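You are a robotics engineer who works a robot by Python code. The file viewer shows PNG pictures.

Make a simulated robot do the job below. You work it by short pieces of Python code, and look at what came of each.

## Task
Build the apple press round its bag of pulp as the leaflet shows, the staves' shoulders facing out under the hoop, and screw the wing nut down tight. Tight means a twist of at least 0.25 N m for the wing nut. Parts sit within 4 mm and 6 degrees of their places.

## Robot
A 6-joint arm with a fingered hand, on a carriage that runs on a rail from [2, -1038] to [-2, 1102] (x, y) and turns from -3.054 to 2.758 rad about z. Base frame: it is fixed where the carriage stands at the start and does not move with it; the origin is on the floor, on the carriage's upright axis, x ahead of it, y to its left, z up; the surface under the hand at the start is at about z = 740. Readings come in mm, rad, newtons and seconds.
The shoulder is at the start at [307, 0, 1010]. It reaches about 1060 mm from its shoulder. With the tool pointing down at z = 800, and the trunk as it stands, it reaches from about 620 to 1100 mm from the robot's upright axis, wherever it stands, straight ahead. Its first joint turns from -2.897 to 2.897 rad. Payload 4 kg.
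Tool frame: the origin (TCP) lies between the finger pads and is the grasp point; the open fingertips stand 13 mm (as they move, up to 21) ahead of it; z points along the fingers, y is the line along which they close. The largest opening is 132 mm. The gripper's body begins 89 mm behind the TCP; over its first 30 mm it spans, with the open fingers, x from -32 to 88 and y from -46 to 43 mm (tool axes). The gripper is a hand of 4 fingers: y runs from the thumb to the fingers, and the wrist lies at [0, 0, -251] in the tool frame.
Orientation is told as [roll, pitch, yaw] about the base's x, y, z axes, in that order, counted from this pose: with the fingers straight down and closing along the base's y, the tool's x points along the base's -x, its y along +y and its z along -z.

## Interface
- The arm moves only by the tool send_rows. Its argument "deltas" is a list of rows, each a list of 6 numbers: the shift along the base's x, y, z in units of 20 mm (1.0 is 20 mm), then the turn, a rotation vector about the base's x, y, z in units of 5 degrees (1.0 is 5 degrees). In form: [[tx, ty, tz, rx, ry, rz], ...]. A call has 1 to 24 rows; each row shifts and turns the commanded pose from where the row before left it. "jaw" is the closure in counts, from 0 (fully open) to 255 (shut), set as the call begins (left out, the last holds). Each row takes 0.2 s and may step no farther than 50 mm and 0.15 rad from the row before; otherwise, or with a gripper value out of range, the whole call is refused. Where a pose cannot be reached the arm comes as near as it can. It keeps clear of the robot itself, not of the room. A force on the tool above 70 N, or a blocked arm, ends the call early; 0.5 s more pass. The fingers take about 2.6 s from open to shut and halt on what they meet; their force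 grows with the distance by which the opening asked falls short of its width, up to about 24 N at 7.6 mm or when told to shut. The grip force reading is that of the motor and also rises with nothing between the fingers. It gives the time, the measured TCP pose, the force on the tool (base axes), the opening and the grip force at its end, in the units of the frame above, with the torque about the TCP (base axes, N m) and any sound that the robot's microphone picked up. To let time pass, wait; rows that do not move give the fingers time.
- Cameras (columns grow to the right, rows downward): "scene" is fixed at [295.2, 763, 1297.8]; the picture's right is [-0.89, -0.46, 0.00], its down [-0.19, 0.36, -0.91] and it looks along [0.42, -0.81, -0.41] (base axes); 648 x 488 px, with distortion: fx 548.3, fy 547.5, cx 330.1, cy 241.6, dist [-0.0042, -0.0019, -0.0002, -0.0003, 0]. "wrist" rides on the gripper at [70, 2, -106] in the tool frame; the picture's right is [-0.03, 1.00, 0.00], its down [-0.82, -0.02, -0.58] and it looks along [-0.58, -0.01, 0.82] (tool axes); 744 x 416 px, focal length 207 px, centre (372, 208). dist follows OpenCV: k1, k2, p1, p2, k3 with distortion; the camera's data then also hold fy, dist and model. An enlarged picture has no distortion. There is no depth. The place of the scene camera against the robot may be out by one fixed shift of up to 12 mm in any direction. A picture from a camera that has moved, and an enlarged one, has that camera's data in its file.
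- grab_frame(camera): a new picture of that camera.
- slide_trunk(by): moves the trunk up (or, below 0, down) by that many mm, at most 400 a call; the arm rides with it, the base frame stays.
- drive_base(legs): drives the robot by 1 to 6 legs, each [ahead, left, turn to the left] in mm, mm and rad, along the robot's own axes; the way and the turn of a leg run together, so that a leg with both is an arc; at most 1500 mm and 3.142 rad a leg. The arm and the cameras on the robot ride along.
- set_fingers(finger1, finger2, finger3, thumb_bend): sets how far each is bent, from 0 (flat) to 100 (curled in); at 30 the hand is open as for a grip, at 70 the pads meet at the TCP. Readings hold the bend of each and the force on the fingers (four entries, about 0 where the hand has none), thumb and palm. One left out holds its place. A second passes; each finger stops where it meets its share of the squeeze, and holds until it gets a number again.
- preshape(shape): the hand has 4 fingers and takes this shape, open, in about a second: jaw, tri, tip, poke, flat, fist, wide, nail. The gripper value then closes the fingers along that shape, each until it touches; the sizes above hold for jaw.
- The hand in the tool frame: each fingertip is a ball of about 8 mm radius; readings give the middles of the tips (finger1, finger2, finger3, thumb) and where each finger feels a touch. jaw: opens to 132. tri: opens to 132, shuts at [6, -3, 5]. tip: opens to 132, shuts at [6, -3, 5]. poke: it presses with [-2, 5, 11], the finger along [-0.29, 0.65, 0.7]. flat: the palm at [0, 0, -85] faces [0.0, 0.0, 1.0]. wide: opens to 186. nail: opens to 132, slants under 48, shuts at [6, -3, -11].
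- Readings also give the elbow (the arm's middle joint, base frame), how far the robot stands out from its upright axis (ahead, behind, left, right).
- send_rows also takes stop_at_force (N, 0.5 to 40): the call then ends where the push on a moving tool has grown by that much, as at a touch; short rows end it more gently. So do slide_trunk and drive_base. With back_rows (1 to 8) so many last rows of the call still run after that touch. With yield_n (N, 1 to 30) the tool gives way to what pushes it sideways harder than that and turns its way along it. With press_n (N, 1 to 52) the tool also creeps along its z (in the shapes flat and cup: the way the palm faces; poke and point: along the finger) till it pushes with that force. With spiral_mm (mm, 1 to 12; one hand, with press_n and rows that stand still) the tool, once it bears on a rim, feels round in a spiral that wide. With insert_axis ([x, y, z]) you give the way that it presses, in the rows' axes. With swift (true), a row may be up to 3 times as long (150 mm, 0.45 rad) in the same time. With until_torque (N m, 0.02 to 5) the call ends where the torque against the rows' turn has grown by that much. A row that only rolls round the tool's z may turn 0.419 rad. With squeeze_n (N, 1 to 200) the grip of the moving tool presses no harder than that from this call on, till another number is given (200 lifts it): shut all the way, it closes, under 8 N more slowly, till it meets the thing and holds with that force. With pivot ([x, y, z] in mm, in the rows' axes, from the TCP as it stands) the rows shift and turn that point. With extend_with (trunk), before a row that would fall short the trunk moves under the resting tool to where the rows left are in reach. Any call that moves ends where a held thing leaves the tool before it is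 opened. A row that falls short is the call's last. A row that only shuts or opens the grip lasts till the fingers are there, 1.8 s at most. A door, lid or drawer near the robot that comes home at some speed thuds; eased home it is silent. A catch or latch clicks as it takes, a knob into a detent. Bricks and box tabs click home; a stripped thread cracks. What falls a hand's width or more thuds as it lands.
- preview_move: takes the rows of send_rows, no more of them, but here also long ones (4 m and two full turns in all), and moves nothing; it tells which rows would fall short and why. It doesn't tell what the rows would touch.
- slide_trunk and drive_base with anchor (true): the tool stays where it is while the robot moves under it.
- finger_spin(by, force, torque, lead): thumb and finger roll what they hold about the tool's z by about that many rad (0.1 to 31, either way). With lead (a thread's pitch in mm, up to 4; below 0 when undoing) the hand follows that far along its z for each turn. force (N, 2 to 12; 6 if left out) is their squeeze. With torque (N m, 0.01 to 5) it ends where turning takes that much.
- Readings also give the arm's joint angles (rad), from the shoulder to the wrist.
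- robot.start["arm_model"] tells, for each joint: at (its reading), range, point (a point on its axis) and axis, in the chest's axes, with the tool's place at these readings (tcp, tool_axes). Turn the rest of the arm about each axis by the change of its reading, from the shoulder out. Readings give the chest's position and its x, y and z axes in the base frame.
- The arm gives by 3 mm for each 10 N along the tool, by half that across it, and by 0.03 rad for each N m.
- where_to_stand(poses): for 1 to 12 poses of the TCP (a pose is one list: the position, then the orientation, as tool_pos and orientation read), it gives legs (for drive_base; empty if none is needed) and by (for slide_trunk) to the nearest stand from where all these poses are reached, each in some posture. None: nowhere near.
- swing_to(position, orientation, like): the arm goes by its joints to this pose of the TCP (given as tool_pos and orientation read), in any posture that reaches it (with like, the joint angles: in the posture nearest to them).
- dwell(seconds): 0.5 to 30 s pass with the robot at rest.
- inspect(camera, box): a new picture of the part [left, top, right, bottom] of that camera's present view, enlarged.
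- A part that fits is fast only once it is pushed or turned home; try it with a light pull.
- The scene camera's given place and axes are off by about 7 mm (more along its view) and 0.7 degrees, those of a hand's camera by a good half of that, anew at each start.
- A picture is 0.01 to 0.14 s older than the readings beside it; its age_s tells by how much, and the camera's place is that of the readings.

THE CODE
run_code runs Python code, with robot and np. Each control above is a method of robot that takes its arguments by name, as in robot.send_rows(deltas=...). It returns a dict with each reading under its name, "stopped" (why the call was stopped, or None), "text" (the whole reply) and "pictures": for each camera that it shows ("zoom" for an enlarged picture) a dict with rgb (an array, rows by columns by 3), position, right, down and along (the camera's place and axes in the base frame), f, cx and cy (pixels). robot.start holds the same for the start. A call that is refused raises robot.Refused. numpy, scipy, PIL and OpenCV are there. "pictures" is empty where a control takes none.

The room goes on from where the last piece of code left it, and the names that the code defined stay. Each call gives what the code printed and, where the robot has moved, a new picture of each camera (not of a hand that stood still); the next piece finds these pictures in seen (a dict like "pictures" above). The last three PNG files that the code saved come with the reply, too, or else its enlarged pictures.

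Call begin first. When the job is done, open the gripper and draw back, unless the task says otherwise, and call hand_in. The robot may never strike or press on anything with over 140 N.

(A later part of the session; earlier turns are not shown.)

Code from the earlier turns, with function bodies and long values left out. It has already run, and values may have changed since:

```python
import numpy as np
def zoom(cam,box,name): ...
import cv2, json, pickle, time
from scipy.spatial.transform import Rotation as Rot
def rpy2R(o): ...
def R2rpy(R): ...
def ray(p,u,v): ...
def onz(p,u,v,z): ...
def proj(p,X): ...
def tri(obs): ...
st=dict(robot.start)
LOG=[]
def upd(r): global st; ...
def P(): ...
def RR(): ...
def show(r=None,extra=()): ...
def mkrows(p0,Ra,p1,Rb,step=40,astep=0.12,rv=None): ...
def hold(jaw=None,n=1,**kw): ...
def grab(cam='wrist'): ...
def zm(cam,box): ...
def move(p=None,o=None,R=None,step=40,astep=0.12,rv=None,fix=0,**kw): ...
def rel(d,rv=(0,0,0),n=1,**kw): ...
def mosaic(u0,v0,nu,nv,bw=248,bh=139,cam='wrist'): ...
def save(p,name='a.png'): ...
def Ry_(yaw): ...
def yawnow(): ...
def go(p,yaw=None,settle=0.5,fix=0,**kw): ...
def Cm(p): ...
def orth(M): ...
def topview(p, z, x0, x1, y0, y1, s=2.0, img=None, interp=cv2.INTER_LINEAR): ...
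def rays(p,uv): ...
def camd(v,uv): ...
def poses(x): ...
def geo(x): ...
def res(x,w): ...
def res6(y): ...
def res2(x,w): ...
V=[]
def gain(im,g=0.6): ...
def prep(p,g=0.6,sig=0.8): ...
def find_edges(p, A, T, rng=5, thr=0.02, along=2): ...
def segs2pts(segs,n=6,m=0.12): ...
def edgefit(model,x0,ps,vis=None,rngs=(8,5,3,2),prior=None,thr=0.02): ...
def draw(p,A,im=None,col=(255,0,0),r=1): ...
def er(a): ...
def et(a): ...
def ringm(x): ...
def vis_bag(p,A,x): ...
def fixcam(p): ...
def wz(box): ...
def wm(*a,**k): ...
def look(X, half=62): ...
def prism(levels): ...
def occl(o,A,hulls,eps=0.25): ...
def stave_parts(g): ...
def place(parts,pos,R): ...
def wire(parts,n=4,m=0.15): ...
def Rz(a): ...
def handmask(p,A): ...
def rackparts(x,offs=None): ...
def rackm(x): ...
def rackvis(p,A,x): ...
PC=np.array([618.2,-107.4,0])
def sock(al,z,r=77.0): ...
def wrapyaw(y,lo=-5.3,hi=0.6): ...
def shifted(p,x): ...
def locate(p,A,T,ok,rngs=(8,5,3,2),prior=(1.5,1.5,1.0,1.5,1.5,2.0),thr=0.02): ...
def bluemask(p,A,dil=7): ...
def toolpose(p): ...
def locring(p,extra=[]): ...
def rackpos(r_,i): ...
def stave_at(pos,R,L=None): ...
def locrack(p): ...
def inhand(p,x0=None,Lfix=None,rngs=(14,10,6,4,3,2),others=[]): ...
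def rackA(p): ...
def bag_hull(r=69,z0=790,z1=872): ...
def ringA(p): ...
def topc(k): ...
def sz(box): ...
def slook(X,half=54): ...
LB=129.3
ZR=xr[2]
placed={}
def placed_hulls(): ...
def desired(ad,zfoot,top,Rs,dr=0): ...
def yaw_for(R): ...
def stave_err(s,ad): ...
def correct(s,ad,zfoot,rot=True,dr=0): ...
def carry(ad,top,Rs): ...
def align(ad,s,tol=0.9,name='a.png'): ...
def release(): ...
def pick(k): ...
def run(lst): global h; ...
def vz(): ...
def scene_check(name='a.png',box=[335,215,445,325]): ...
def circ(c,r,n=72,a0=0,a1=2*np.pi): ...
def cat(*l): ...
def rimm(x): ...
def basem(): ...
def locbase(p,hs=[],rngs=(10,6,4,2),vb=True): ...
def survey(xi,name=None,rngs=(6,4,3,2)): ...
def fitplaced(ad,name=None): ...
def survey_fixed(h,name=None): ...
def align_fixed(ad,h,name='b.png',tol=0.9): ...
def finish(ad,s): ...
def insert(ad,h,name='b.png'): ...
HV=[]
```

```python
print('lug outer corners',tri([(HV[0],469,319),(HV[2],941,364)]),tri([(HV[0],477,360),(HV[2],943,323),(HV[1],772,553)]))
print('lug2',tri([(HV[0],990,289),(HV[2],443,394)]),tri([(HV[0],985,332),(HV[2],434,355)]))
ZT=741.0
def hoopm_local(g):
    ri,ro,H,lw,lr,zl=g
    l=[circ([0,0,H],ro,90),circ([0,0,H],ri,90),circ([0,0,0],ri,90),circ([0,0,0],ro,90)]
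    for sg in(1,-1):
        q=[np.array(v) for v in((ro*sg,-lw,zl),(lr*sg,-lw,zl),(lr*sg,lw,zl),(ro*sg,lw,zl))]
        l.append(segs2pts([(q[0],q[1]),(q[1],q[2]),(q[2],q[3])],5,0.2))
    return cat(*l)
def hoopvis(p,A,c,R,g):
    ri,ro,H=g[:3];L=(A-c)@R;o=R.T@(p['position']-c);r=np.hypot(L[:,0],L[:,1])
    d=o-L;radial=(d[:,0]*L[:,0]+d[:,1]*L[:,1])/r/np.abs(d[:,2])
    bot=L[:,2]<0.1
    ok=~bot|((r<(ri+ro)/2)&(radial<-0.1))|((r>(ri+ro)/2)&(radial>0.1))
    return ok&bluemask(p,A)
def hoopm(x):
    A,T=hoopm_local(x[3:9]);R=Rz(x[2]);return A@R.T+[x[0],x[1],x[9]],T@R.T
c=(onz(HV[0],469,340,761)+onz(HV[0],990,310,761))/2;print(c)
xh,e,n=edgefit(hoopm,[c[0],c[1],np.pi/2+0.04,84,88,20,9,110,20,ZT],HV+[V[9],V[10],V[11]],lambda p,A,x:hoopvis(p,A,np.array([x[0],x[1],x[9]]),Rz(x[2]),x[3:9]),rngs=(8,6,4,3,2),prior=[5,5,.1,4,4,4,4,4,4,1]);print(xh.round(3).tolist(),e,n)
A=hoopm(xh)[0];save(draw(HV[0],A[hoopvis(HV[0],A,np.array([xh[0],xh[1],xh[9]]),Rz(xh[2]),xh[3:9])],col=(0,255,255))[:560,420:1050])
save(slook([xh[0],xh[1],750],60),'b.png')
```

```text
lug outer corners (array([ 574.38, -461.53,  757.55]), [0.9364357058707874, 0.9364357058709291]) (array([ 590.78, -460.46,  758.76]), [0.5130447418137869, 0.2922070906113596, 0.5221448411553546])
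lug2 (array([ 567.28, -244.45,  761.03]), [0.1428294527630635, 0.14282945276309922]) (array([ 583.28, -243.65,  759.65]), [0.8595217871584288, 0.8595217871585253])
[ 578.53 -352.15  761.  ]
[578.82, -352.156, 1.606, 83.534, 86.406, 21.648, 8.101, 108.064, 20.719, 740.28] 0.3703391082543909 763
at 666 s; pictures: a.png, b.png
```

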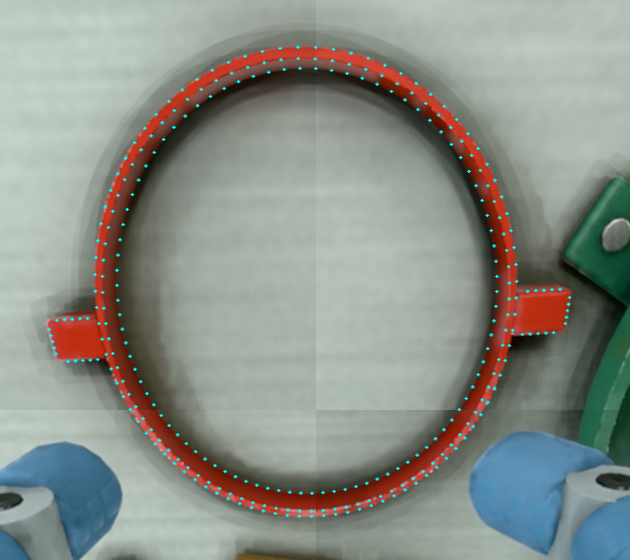

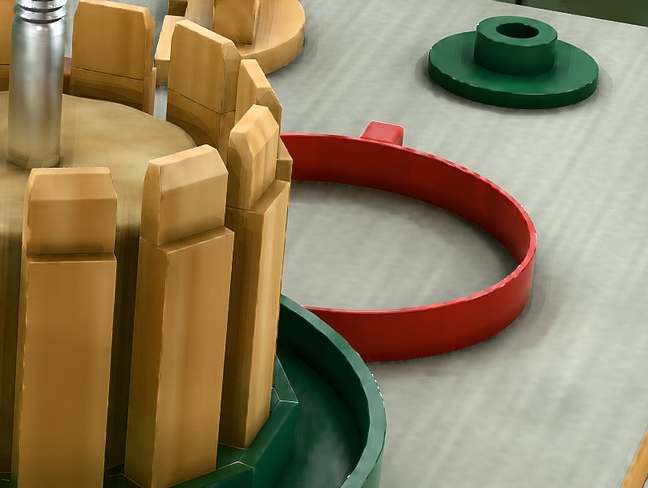

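```python
def vpose():
    tp,R=toolpose(fixcam(grab()));return (2*tp+P())/3,orth(2*R+RR())
def goto(p,R,tol=0.9,tries=3,**kw):
    # short move with checks from the pose readings
    for i in range(tries):
        tp,Rn=vpose();d=np.array(p)-tp;rv=Rot.from_matrix(R@Rn.T).as_rotvec()
        if np.linalg.norm(d)<tol and np.linalg.norm(rv)<0.006: break
        if np.linalg.norm(rv)<0.004: rv=np.zeros(3)
        n=int(min(24,max(1,np.ceil(np.linalg.norm(d)/10),np.ceil(np.linalg.norm(rv)/0.05))))
        r=rel(d,rv,n,**kw)
        if r['stopped']: print('STOP',r['stopped']);return False
        upd(robot.dwell(seconds=0.5))
    return True
ah=xh[2]-np.pi   # direction of the far lug
YH=ah-np.pi      # tool x points outward along the lug
Rp=Ry_(YH);print(YH,Rp[:,0])
lug=np.array([xh[0],xh[1],0])+er(ah)*97.5
want=np.r_[lug[:2],757]-Rp@np.array([-18,0,0])
hold(185)
go(np.r_[want[:2],930],YH,settle=0);go(np.r_[want[:2],790],YH)
def lochoop(p,x=None):
    x=xh if x is None else x
    A,T=hoopm(x);ok=hoopvis(p,A,np.array([x[0],x[1],x[9]]),Rz(x[2]),x[3:9])&handvis(p,A)
    return locate(p,A,T,ok,rngs=(10,7,4,3)),A[ok]
def handvis(p,A):
    uv=proj(p,A);v=(uv[:,1]-p['cy'])/p['f']*207.1+208;return v<320
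p=wm(248,100,1,2);(q,x_,e,n),A=lochoop(p);tp,R=toolpose(q);print(x_,e,n,R.T@(want-tp));save(draw(q,A,col=(0,255,255)),'a.png')
r=rel(want-tp,n=6,stop_at_force=4);upd(robot.dwell(seconds=0.5));show()
p=wm(248,100,1,2);(q,x_,e,n),A=lochoop(p);tp,R=toolpose(q);print(x_,e,n,R.T@(want-tp));save(draw(q,A,col=(0,255,255)),'b.png')
```

```text
-4.67713456687289 [ 0.04 -1.    0.  ]
[  0.4    3.08  -3.58  -0.41  17.63 -17.01] 0.48288704812274463 16 [ 3.97 -3.12 29.05]
t 674.0 pos [582.4, -466.0, 774.8] ori [-0.003, -0.001, 1.614] F [0.0, -0.6, 2.5] T [-0.07, 0.03, 0.05] w 34.8 gf 0.0 stop None
[-1.31  1.04 -1.55 -0.25  0.14  0.29] 0.13701909808281298 7 [ 3.   -0.57 17.61]
at 674 s; pictures: scene, wrist, a.png, b.png
```

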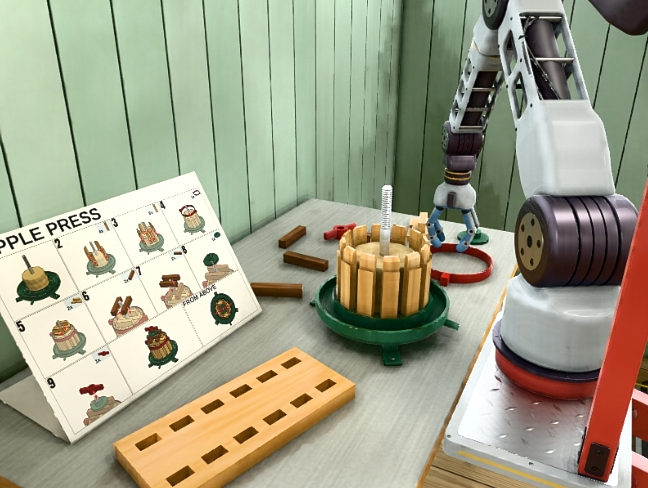

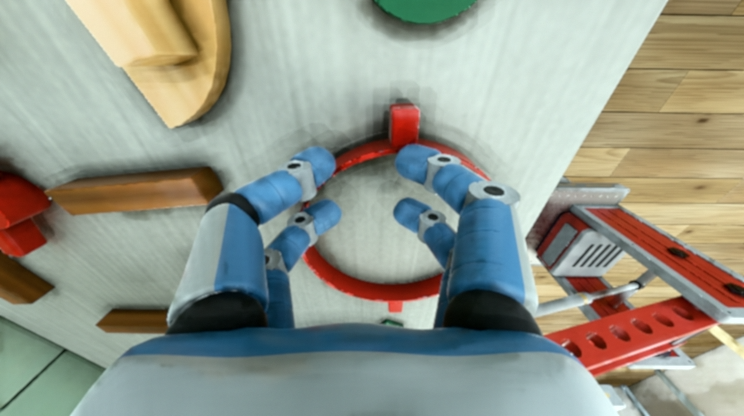

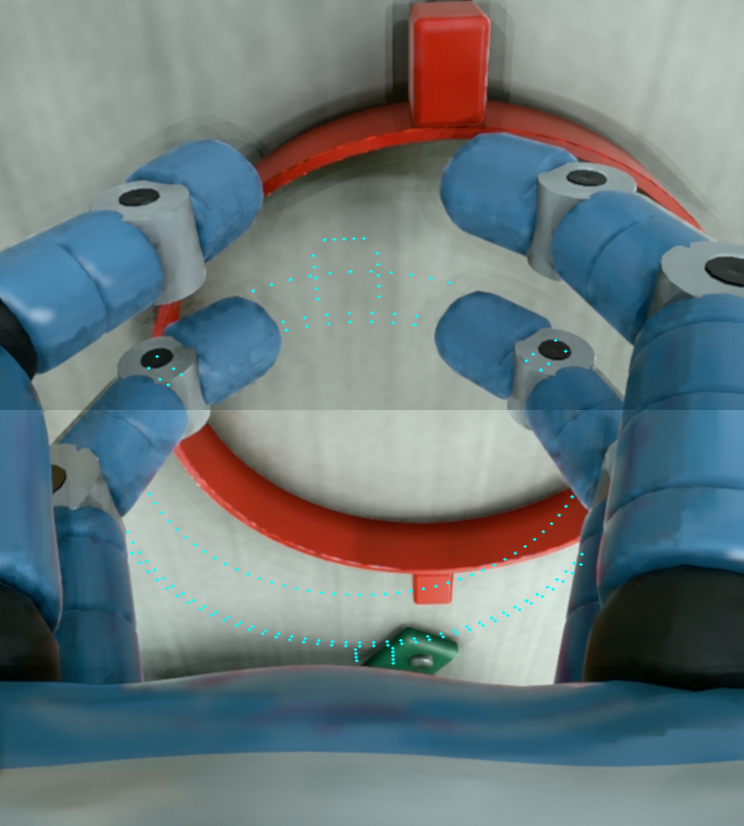

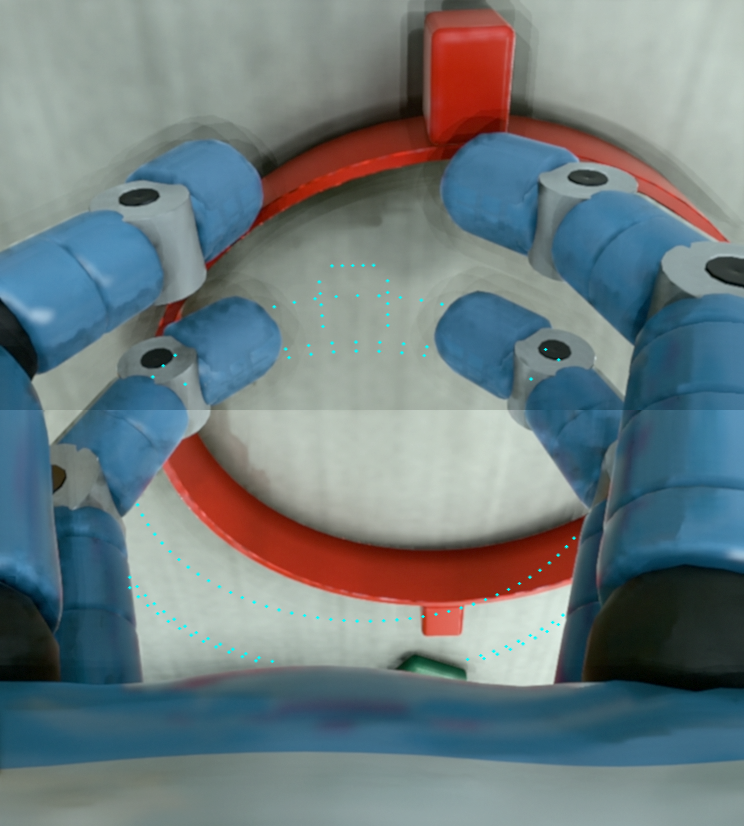

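```python
for l in LOG[-9:]:
    print(l['time'],l['tool_pos'],l['orientation'],l['ft_force'],l['stopped'],l['joint angles'],l['robot x, y, heading'],l['chest position'])
    for ln in l['text'].split('\n'):
        if ln.split(':')[0] not in ('time','tool_pos','orientation','ft_force','wrist_torque','grip_width','grip_force','shape','bend','finger forces','fingertips','joint angles','elbow','trunk travel left (down, up)','robot x, y, heading','stands out','chest position','chest axes','mean force',"joints allow a turn about the tool's z of"): print('    >>',ln)
rel([0,0,150],n=8);upd(robot.dwell(seconds=0.5));show()
p=wm(126,0,2,2);save(draw(p,hoopm(xh)[0],col=(0,255,255)),'a.png')
```

```text
662.6 [569.1, -371.6, 929.9] [0.005, -0.004, -1.568] [0.4, 0.3, 0.3] None [0.953, 0.269, 0.0, 2.053, 0.003, 0.815, -0.96] [-2.2, 0.4, -0.005] [306.5, -0.0, 1010.1]
665.6 [572.0, -369.4, 930.1] [-0.001, 0.006, -3.141] [0.1, -0.2, -1.1] None [0.951, 0.269, 0.0, 2.054, 0.009, 0.817, 0.609] [-2.2, 0.4, -0.005] [306.5, -0.0, 1010.1]
666.1 [571.9, -369.3, 930.1] [-0.001, 0.008, -3.139] [0.4, 0.1, -0.3] None [0.951, 0.269, 0.0, 2.054, 0.009, 0.817, 0.607] [-2.2, 0.4, -0.005] [306.5, -0.0, 1010.1]
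667.3 [571.9, -369.3, 930.1] [-0.001, 0.008, -3.139] [0.3, 0.0, -0.1] None [0.951, 0.269, 0.0, 2.054, 0.009, 0.817, 0.607] [-2.2, 0.4, -0.005] [306.5, -0.0, 1010.1]
670.3 [581.9, -468.8, 929.4] [0.0, -0.006, 1.602] [-0.7, -1.0, 0.3] None [1.038, 0.45, 0.0, 1.765, 0.005, 0.932, 2.066] [-2.2, 0.4, -0.005] [306.5, -0.0, 1010.1]
671.5 [582.3, -466.4, 788.8] [-0.002, -0.005, 1.61] [-0.6, -0.6, 0.8] None [1.037, 0.654, 0.0, 1.862, 0.005, 0.627, 2.056] [-2.2, 0.4, -0.005] [306.5, -0.0, 1010.1]
672.0 [581.0, -466.3, 789.1] [-0.002, -0.003, 1.61] [-0.7, 0.7, 0.5] None [1.038, 0.653, 0.0, 1.866, 0.005, 0.623, 2.056] [-2.2, 0.4, -0.005] [306.5, -0.0, 1010.1]
673.5 [583.5, -466.9, 777.0] [-0.003, -0.003, 1.614] [-0.6, -0.3, 0.9] stopped in row 5: the force on the tool changed by as much as was asked; the commanded pose now lies on the row's line, as far along as the tool got [1.033, 0.679, 0.0, 1.862, 0.003, 0.602, 2.063] [-2.2, 0.3, -0.005] [306.5, -0.1, 1010.0]
    >> touch: [[22.4, 26.6, 14.3], -, -, -]
    >> stopped in row 5: the force on the tool changed by as much as was asked; the commanded pose now lies on the row's line, as far along as the tool got
674.0 [582.4, -466.0, 774.8] [-0.003, -0.001, 1.614] [0.0, -0.6, 2.5] None [1.033, 0.677, 0.0, 1.866, 0.002, 0.599, 2.063] [-2.2, 0.4, -0.005] [306.5, -0.0, 1010.1]
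    >> touch: [[21.7, 24.7, 13.7], -, -, -]
t 677.0 pos [583.6, -468.4, 925.8] ori [-0.002, -0.003, 1.611] F [0.1, -0.2, 0.2] T [0.01, 0.02, -0.02] w 34.8 gf 0.0 stop None
at 677 s; pictures: scene, wrist, a.png
```

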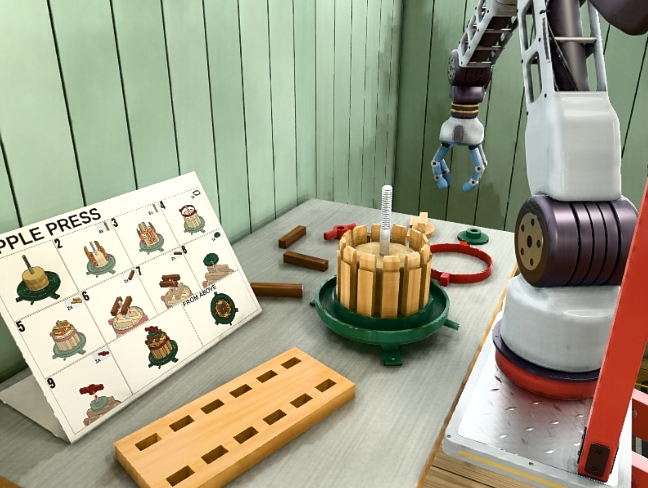

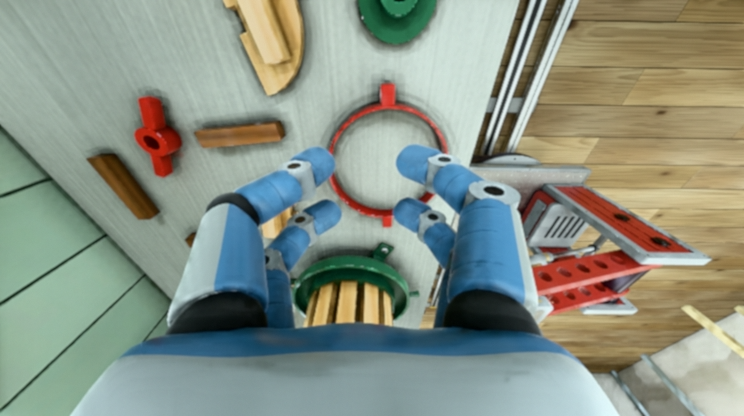

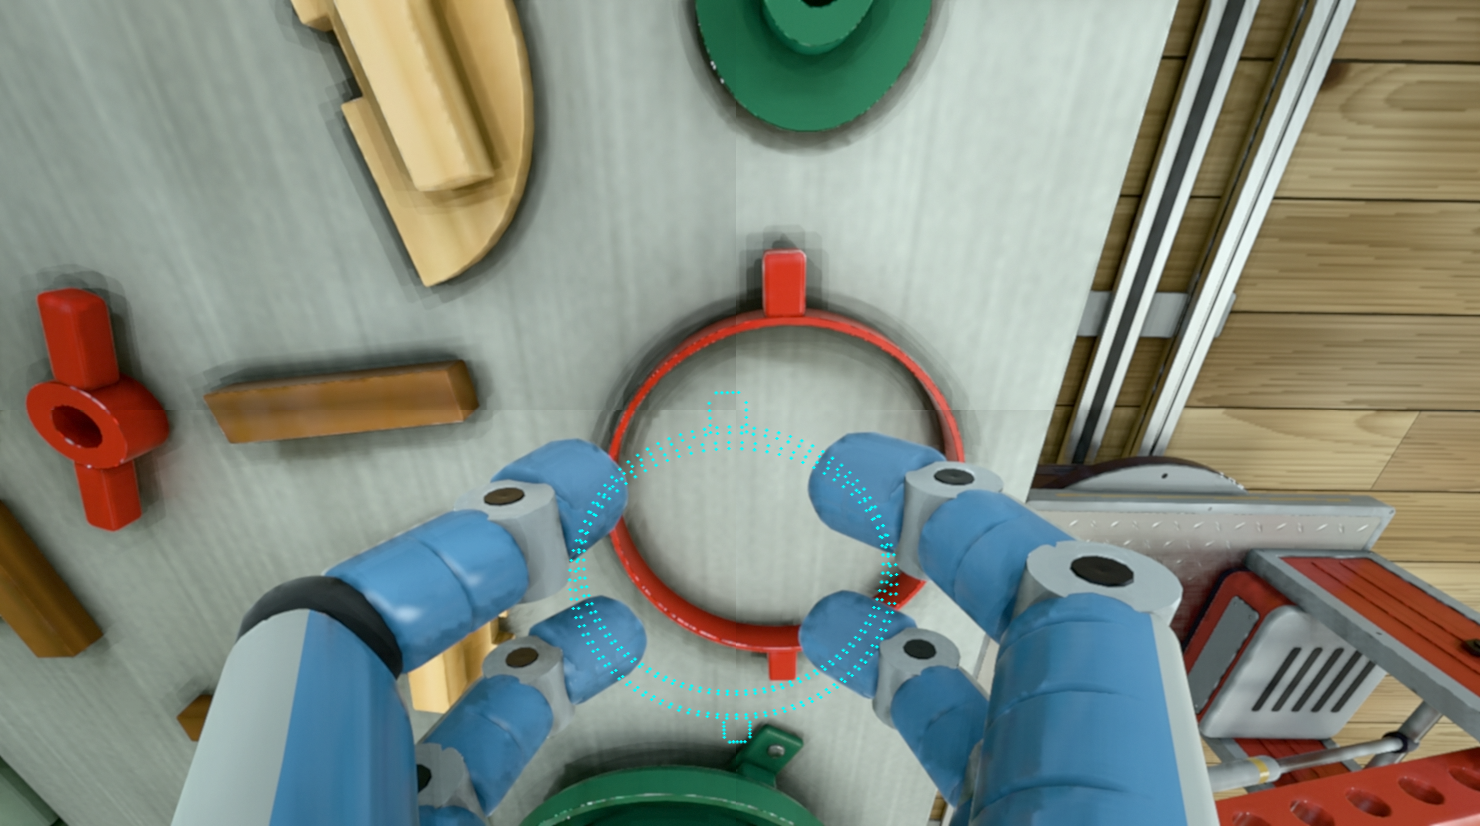

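```python
GH=xh[3:9].copy();print(onz(p,784,251,761),onz(p,782,680,761))
def fithoop(ps,x3,rngs=(10,7,4,3,2)):
    full=lambda x:np.r_[x,GH,740.3]
    x,e,n=edgefit(lambda x:hoopm(full(x)),x3,ps,lambda p,A,x:hoopvis(p,A,np.array([x[0],x[1],740.3]),Rz(x[2]),GH)&handvis(p,A),rngs=rngs)
    return full(x),e,n
c=(onz(p,784,251,761)+onz(p,782,680,761))/2
xh,e,n=fithoop([p],[c[0],c[1],xh[2]]);print(xh[:3].round(3).tolist(),e,n)
ah=xh[2]-np.pi;YH=ah-np.pi;Rp=Ry_(YH)
lug=np.array([xh[0],xh[1],0])+er(ah)*97.5
want=np.r_[lug[:2],757]-Rp@np.array([-18,0,0])
go(np.r_[want[:2],925],YH,settle=0);go(np.r_[want[:2],800],YH)
p=wm(248,100,1,2);(q,x_,e,n),A=lochoop(p);tp,R=toolpose(q);print(x_,e,n,R.T@(want-tp));save(draw(q,A,col=(0,255,255)),'a.png')
```

```text
[ 561.   -513.29  761.  ] [ 549.23 -296.09  761.  ]
[554.981, -404.283, 1.627] 0.3682746545232862 133
[-0.32  0.96  1.8  -6.11  0.49  4.27] 0.38676658790311147 158 [ 0.03  0.76 44.64]
at 680 s; pictures: scene, wrist, a.png
```

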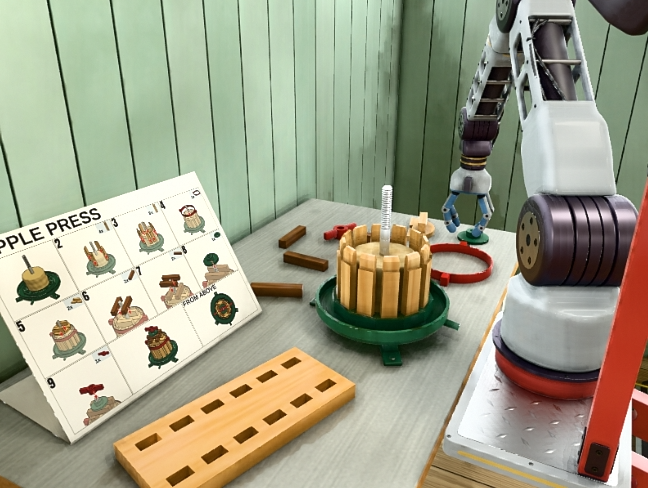

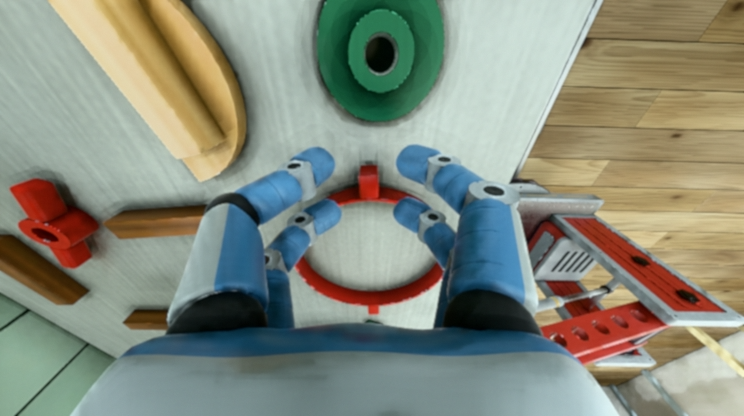

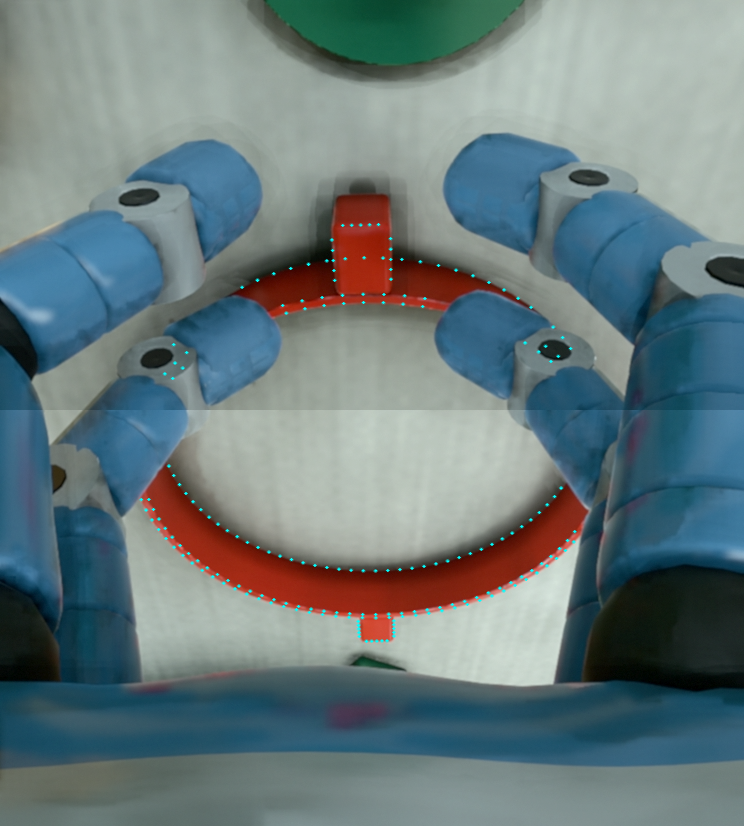

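```python
e_=onz(q,385,66,741);print('plate edge',e_,R.T@(e_-want))
r=rel(want-tp,n=8,stop_at_force=4);show();upd(robot.dwell(seconds=0.5))
p=wm(248,100,1,2);(q,x_,e,n),A=lochoop(p);tp,R=toolpose(q);print(x_,e,n,R.T@(want-tp));save(draw(q,A,col=(0,255,255)),'a.png')
```

```text
plate edge [ 555.63 -548.67  741.  ] [28.63  7.6  16.07]
t 681.7 pos [562.4, -518.7, 756.0] ori [-0.001, -0.003, 1.625] F [-1.0, 0.5, -0.1] T [0.0, 0.03, 0.0] w 34.8 gf 0.1 stop None
[-0.49 -0.18 -2.4  -1.09 -0.75  4.08] 0.21424374132699778 65 [ 0.78  0.73 -2.22]
at 682 s; pictures: scene, wrist, a.png
```

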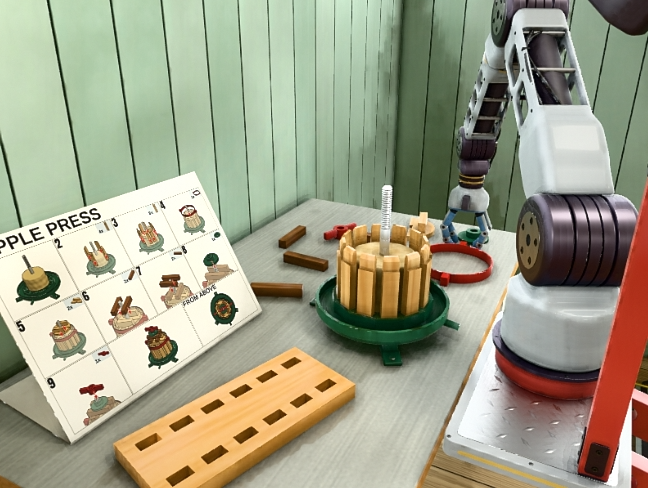

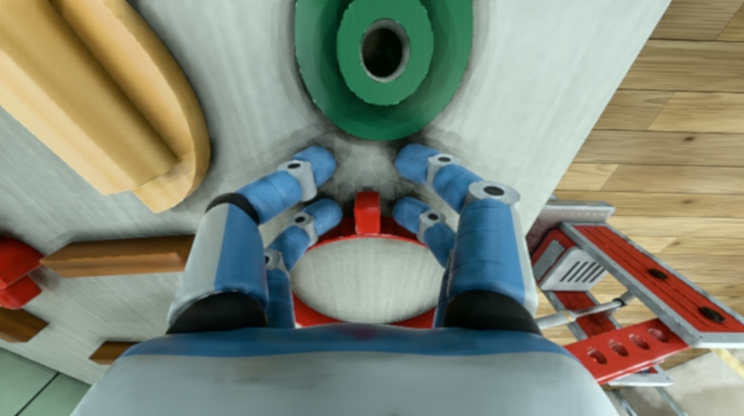

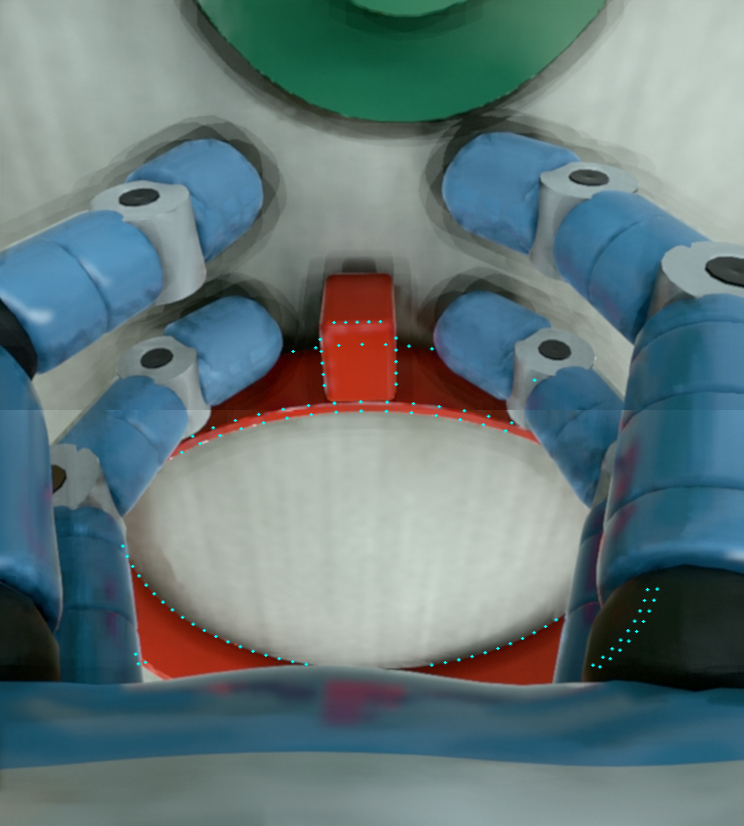

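```python
rel([0,0,1.5]);hold(n=4);F0=np.array(st['mean force'])
hold(255);hold(n=3);show(extra=['fingertips','finger forces','touch'])
r=rel([0,0,15],n=6);hold(n=6);show(extra=['mean force','fingertips','finger forces'])
p=wm(248,100,1,2);save(p,'a.png');save(slook([xh[0],xh[1],770],60),'b.png')
```

```text
t 686.2 pos [561.3, -518.2, 755.1] ori [-0.005, -0.003, 1.626] F [0.3, 0.3, -2.3] T [-0.04, 0.01, -0.01] w 0.9 gf 24.2 stop None ('fingertips', [[17.9, 6.5, 5.1], [-17.7, 13.4, 3.6], [-18.2, -12.5, 4.4], [18.2, -1.9, 4.0]]) ('finger forces', [0.0, 20.8, 20.8, 0.1, 0.1, 0.1]) ('touch', [None, [-17.7, 9.2, 4.1], [-18.2, -6.9, 5.1], None])
t 689.1 pos [560.3, -518.2, 770.2] ori [-0.005, -0.003, 1.626] F [0.6, -0.2, -2.0] T [-0.05, 0.01, -0.02] w 0.9 gf 24.2 stop None ('mean force', [0.15, 0.57, -2.2]) ('fingertips', [[17.9, 6.5, 5.1], [-17.7, 13.4, 3.6], [-18.2, -12.5, 4.4], [18.2, -1.9, 4.0]]) ('finger forces', [0.0, 20.8, 20.9, 0.1, 0.1, 0.0])
at 689 s; pictures: scene, wrist, a.png, b.png
```

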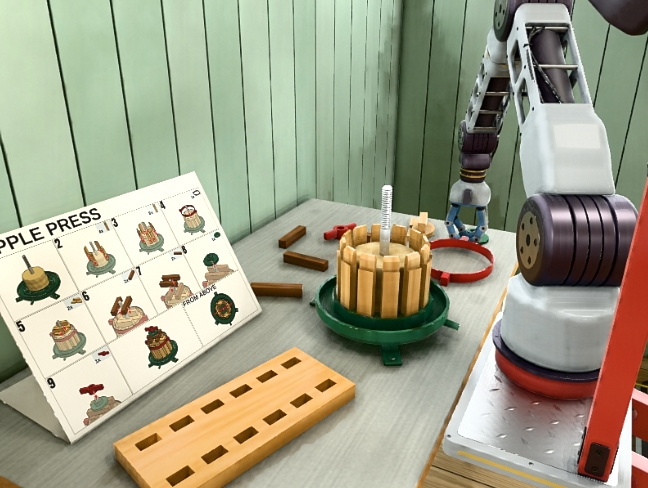

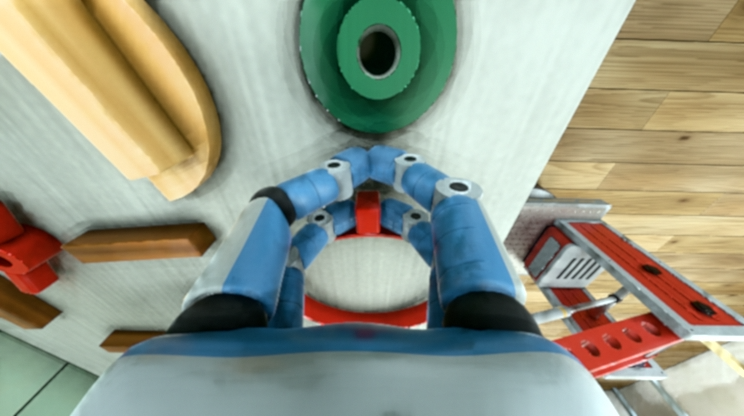

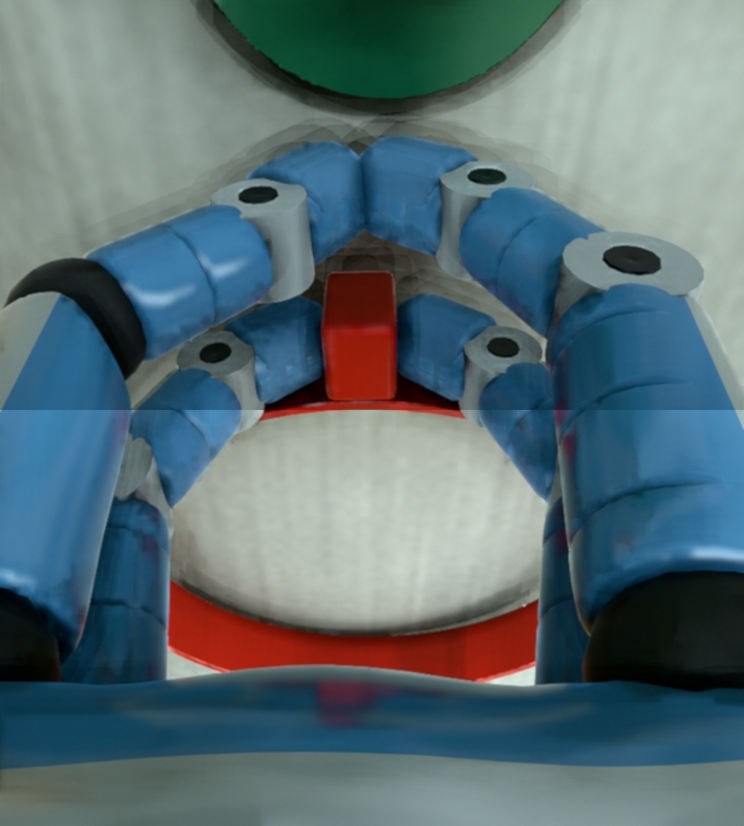

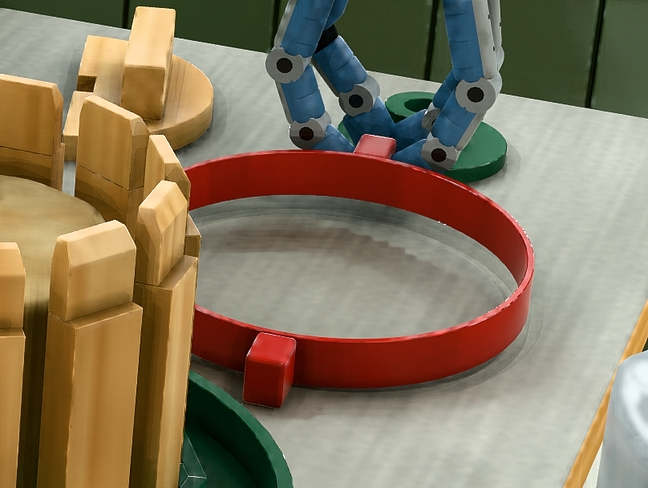

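```python
r=rel([0,0,-15],n=8);hold(n=3);show(extra=['mean force'])
hold(185);hold(n=2);show(extra=['fingertips'])
r=rel([0,0,40],n=5,stop_at_force=4);show()
go([620,-380,1000],-3.6,settle=0)
r=upd(robot.preshape(shape='wide'))
ims=[]
for j in (0,10,20,30,45,60,90,130):
    hold(j);hold(n=2);print(j,st['grip_width'],st['fingertips'],st['bend'])
    if j in(10,45): ims.append(slook(P()+[0,0,50],70)['rgb'])
save(np.hstack(ims),'a.png')
```

```text
t 691.7 pos [561.8, -520.4, 756.7] ori [-0.005, -0.003, 1.626] F [0.0, 0.1, -1.5] T [-0.07, -0.03, -0.03] w 0.9 gf 24.0 stop None ('mean force', [-0.4, -0.51, -2.18])
t 693.4 pos [561.8, -519.4, 756.4] ori [-0.005, -0.005, 1.626] F [-0.4, -0.7, 0.2] T [-0.03, 0.02, -0.01] w 36.9 gf 0.1 stop None ('fingertips', [[17.3, 26.3, 5.5], [-18.3, 25.7, 5.4], [-18.3, -25.9, 5.5], [17.6, -25.8, 5.2]])
t 695.4 pos [562.6, -520.8, 796.3] ori [-0.005, -0.005, 1.626] F [0.0, 0.0, -0.2] T [-0.01, -0.01, 0.01] w 36.9 gf 0.0 stop None
0 185.1 [[17.8, 101.5, -11.4], [-17.7, 100.0, -11.5], [-18.0, -102.3, -13.5], [18.8, -100.7, -14.0]] [2.0, 4.0, 2.0, 0.0]
10 179.4 [[17.6, 98.6, -9.9], [-18.3, 97.3, -10.1], [-17.7, -98.2, -9.9], [18.0, -97.4, -12.0]] [6.0, 8.0, 6.0, 0.0]
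20 168.4 [[17.9, 93.1, -6.4], [-18.1, 94.3, -7.8], [-18.1, -94.4, -7.7], [18.1, -94.4, -8.2]] [12.0, 11.0, 11.0, 2.0]
30 161.4 [[17.8, 90.5, -5.1], [-18.2, 89.9, -4.9], [-18.3, -90.1, -4.9], [18.0, -89.7, -5.0]] [15.0, 15.0, 15.0, 9.0]
45 153.3 [[18.3, 85.3, -0.8], [-18.0, 84.7, -1.2], [-18.4, -83.9, -0.8], [17.4, -83.6, -1.3]] [20.0, 21.0, 21.0, 16.0]
60 141.3 [[18.3, 78.6, 2.1], [-18.0, 77.7, 3.0], [-17.6, -78.6, 2.7], [17.9, -79.1, 2.2]] [25.0, 26.0, 25.0, 22.0]
90 120.6 [[17.7, 68.0, 4.8], [-18.5, 68.5, 5.0], [-17.7, -67.4, 5.5], [17.5, -69.0, 5.2]] [33.0, 33.0, 34.0, 34.0]
130 89.7 [[17.8, 53.4, 5.2], [-18.3, 54.7, 5.1], [-17.6, -52.6, 5.0], [17.0, -53.2, 5.1]] [42.0, 42.0, 43.0, 43.0]
at 712 s; pictures: scene, wrist, a.png
```

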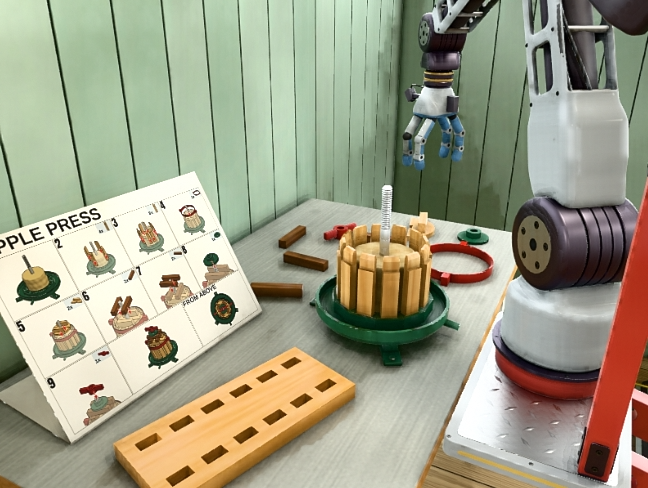

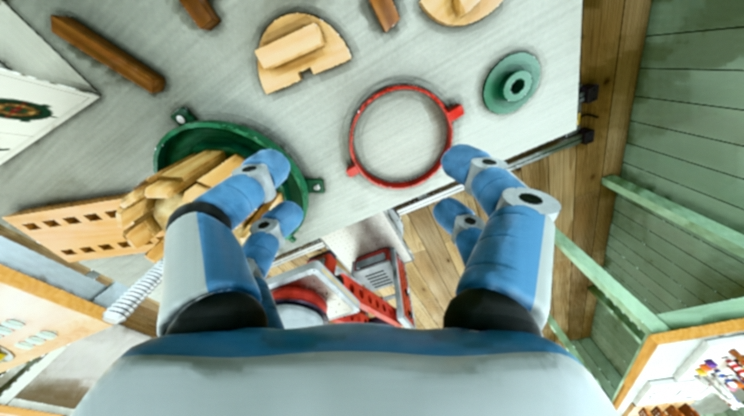

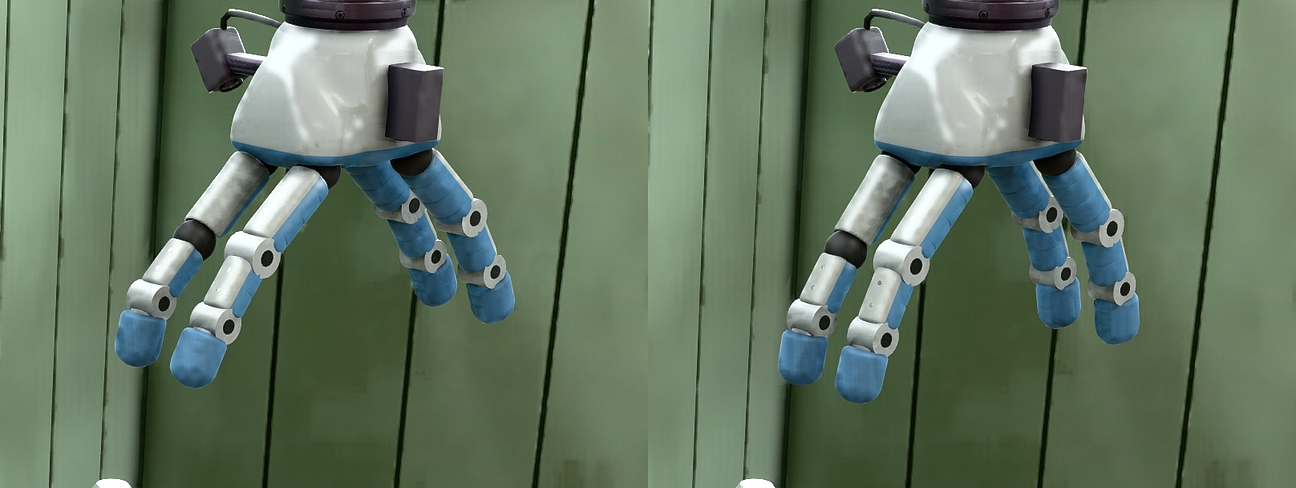

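```python
hold(0)
go([575,-440,930],-4.45)
p=wm(126,0,2,2);xh,e,n=fithoop([p],xh[:3]);print(xh[:3].round(3).tolist(),e,n)
tv=topview(p,750,430,830,-650,-230,2.2);
ah=xh[2]-np.pi;TH=np.radians(20);D1=11.0
def Rlean(beta,th): return Rot.from_rotvec(et(beta)*th).as_matrix()@Ry_(beta-np.pi)
beta=ah+np.radians(15);Rp=Rlean(beta,TH);print(Rp,R2rpy(Rp))
hc=np.array([xh[0],xh[1],ZT])
want=hc+er(beta)*D1+[0,0,16.0]-Rp@np.array([-18,0,-6.3]);print(want)
for t in ([18,101,-12],[18,-101,-13.5],[-18,101,-12],[-18,-101,-13],[88,0,-89]):
    X=want+Rp@np.array(t);print(t,X);cv2.circle(tv,(int((-230-X[1])*2.2),int((830-X[0])*2.2)),18,(0,0,255),2)
save(tv,'a.png')
Rf=Rlean(np.radians(-75),np.radians(25));pf=PC+er(np.radians(-75))*D1+[0,0,885+16]-Rf@np.array([-18,0,-6.3])
def prev(poses):
    rows=[];p0,Ra=P(),RR()
    for p1,Rb in poses:
        rows.append(list(map(float,np.r_[(np.array(p1)-p0)/20,np.degrees(Rot.from_matrix(Rb@Ra.T).as_rotvec())/5])));p0,Ra=np.array(p1),Rb
    print(robot.preview_move(deltas=rows)['text'])
prev([(want+[0,0,80],Rp),(want,Rp),(want+[0,0,300],Rf),(pf+[0,0,160],Rf),(pf,Rf)])
```

```text
[555.018, -406.136, 1.627] 0.3168277305724498 150
[[ 0.29 -0.95 -0.11]
 [-0.89 -0.31  0.32]
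 [-0.34  0.   -0.94]] [ 0.   -0.35  1.89]
[ 563.08 -430.6   744.92]
[18, 101, -12] [ 473.73 -482.17  750.04]
[18, -101, -13.5] [ 665.75 -419.44  751.45]
[-18, 101, -12] [ 463.14 -450.04  762.36]
[-18, -101, -13] [ 655.1  -387.15  763.3 ]
[88, 0, -89] [ 598.49 -538.05  798.46]
every row is in reach
fingertips at the last pose, as now bent (base frame): [[531.0, -178.0, 891.0], [524.0, -146.0, 905.0], [720.0, -93.0, 906.0], [728.0, -126.0, 893.0]]
at 716 s; pictures: scene, wrist, a.png
```

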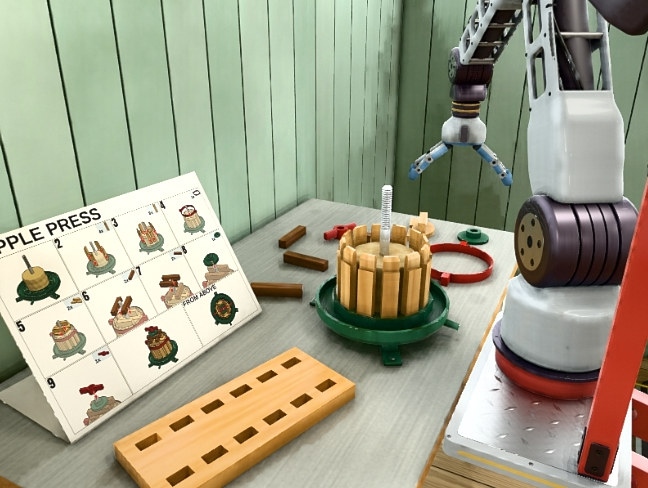

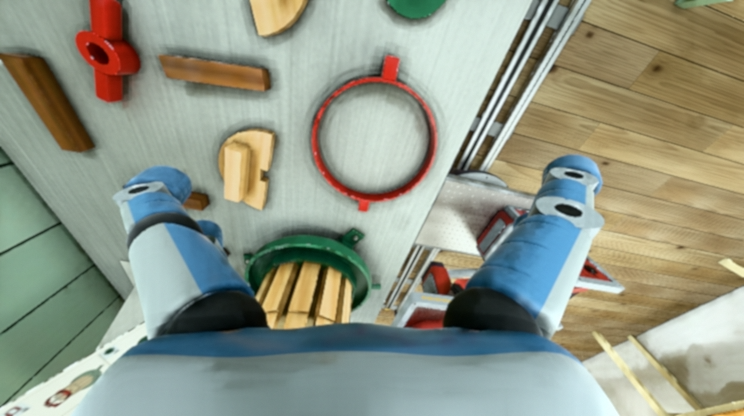

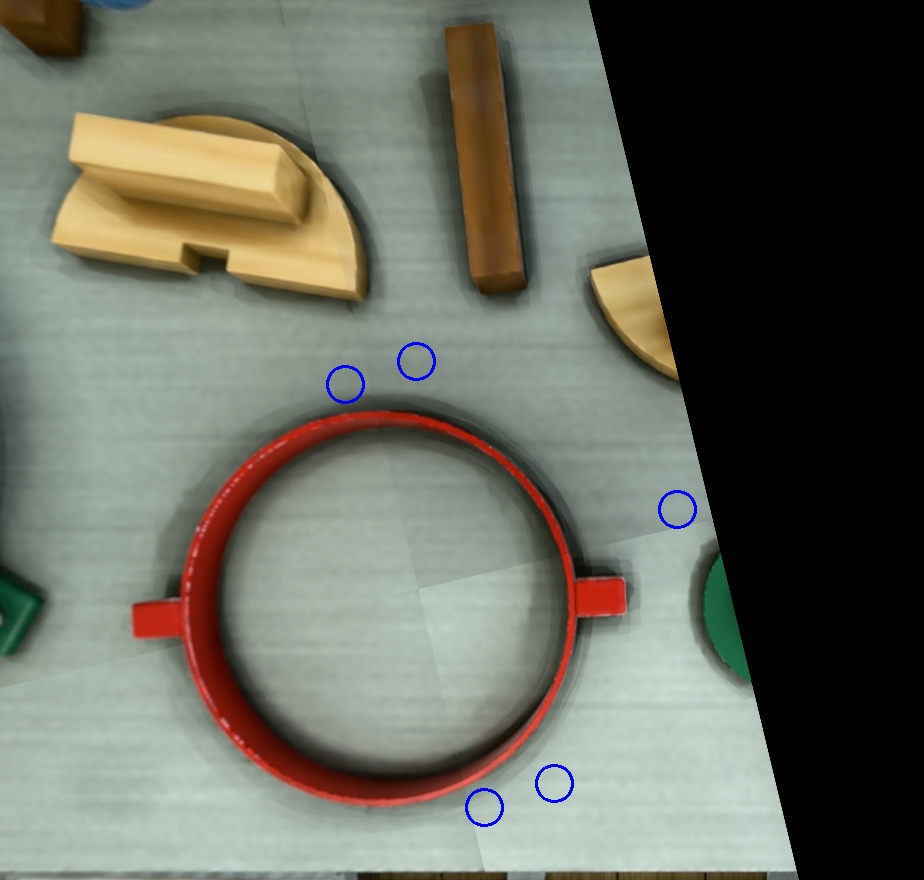

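```python
want=hc+er(beta)*D1+[0,0,17.0]-Rp@np.array([-18,0,-6.3])
move(want+[0,0,130],R=Rp,step=25,astep=0.08);upd(robot.dwell(seconds=0.5))
goto(want+[0,0,35],Rp,stop_at_force=5)
p=wm(126,0,2,2);(q,x_,e,n),A=lochoop(p);tp,R=toolpose(q);print(x_,e,n,want-tp);save(draw(q,A,col=(0,255,255)),'a.png')
if n>50 and e<0.8:
    r=rel(np.r_[(want-tp)[:2],want[2]-vpose()[0][2]],n=10,stop_at_force=4);show(extra=['touch']);upd(robot.dwell(seconds=0.5))
    p=wm(126,0,2,2);(q,x_,e,n),A=lochoop(p);tp,R=toolpose(q);print(x_,e,n,want-tp,want-vpose()[0]);save(draw(q,A,col=(0,255,255)),'a.png')
save(slook([xh[0],xh[1],790],75),'b.png')
```

```text
[ 0.58  1.38 -0.26 -1.18  0.86  7.05] 0.4429210948725596 214 [  1.09  -0.5  -35.27]
t 727.2 pos [561.8, -429.9, 745.2] ori [0.002, -0.35, 1.888] F [0.3, 0.6, 0.6] T [-0.03, 0.0, 0.01] w 185.2 gf 0.0 stop None ('touch', None)
[ 0.25  1.26 -1.62 -1.32  0.15  4.5 ] 0.3767160451469766 203 [ 0.33 -0.34  0.83] [ 0.51  0.22 -0.41]
at 728 s; pictures: scene, wrist, a.png, b.png
```

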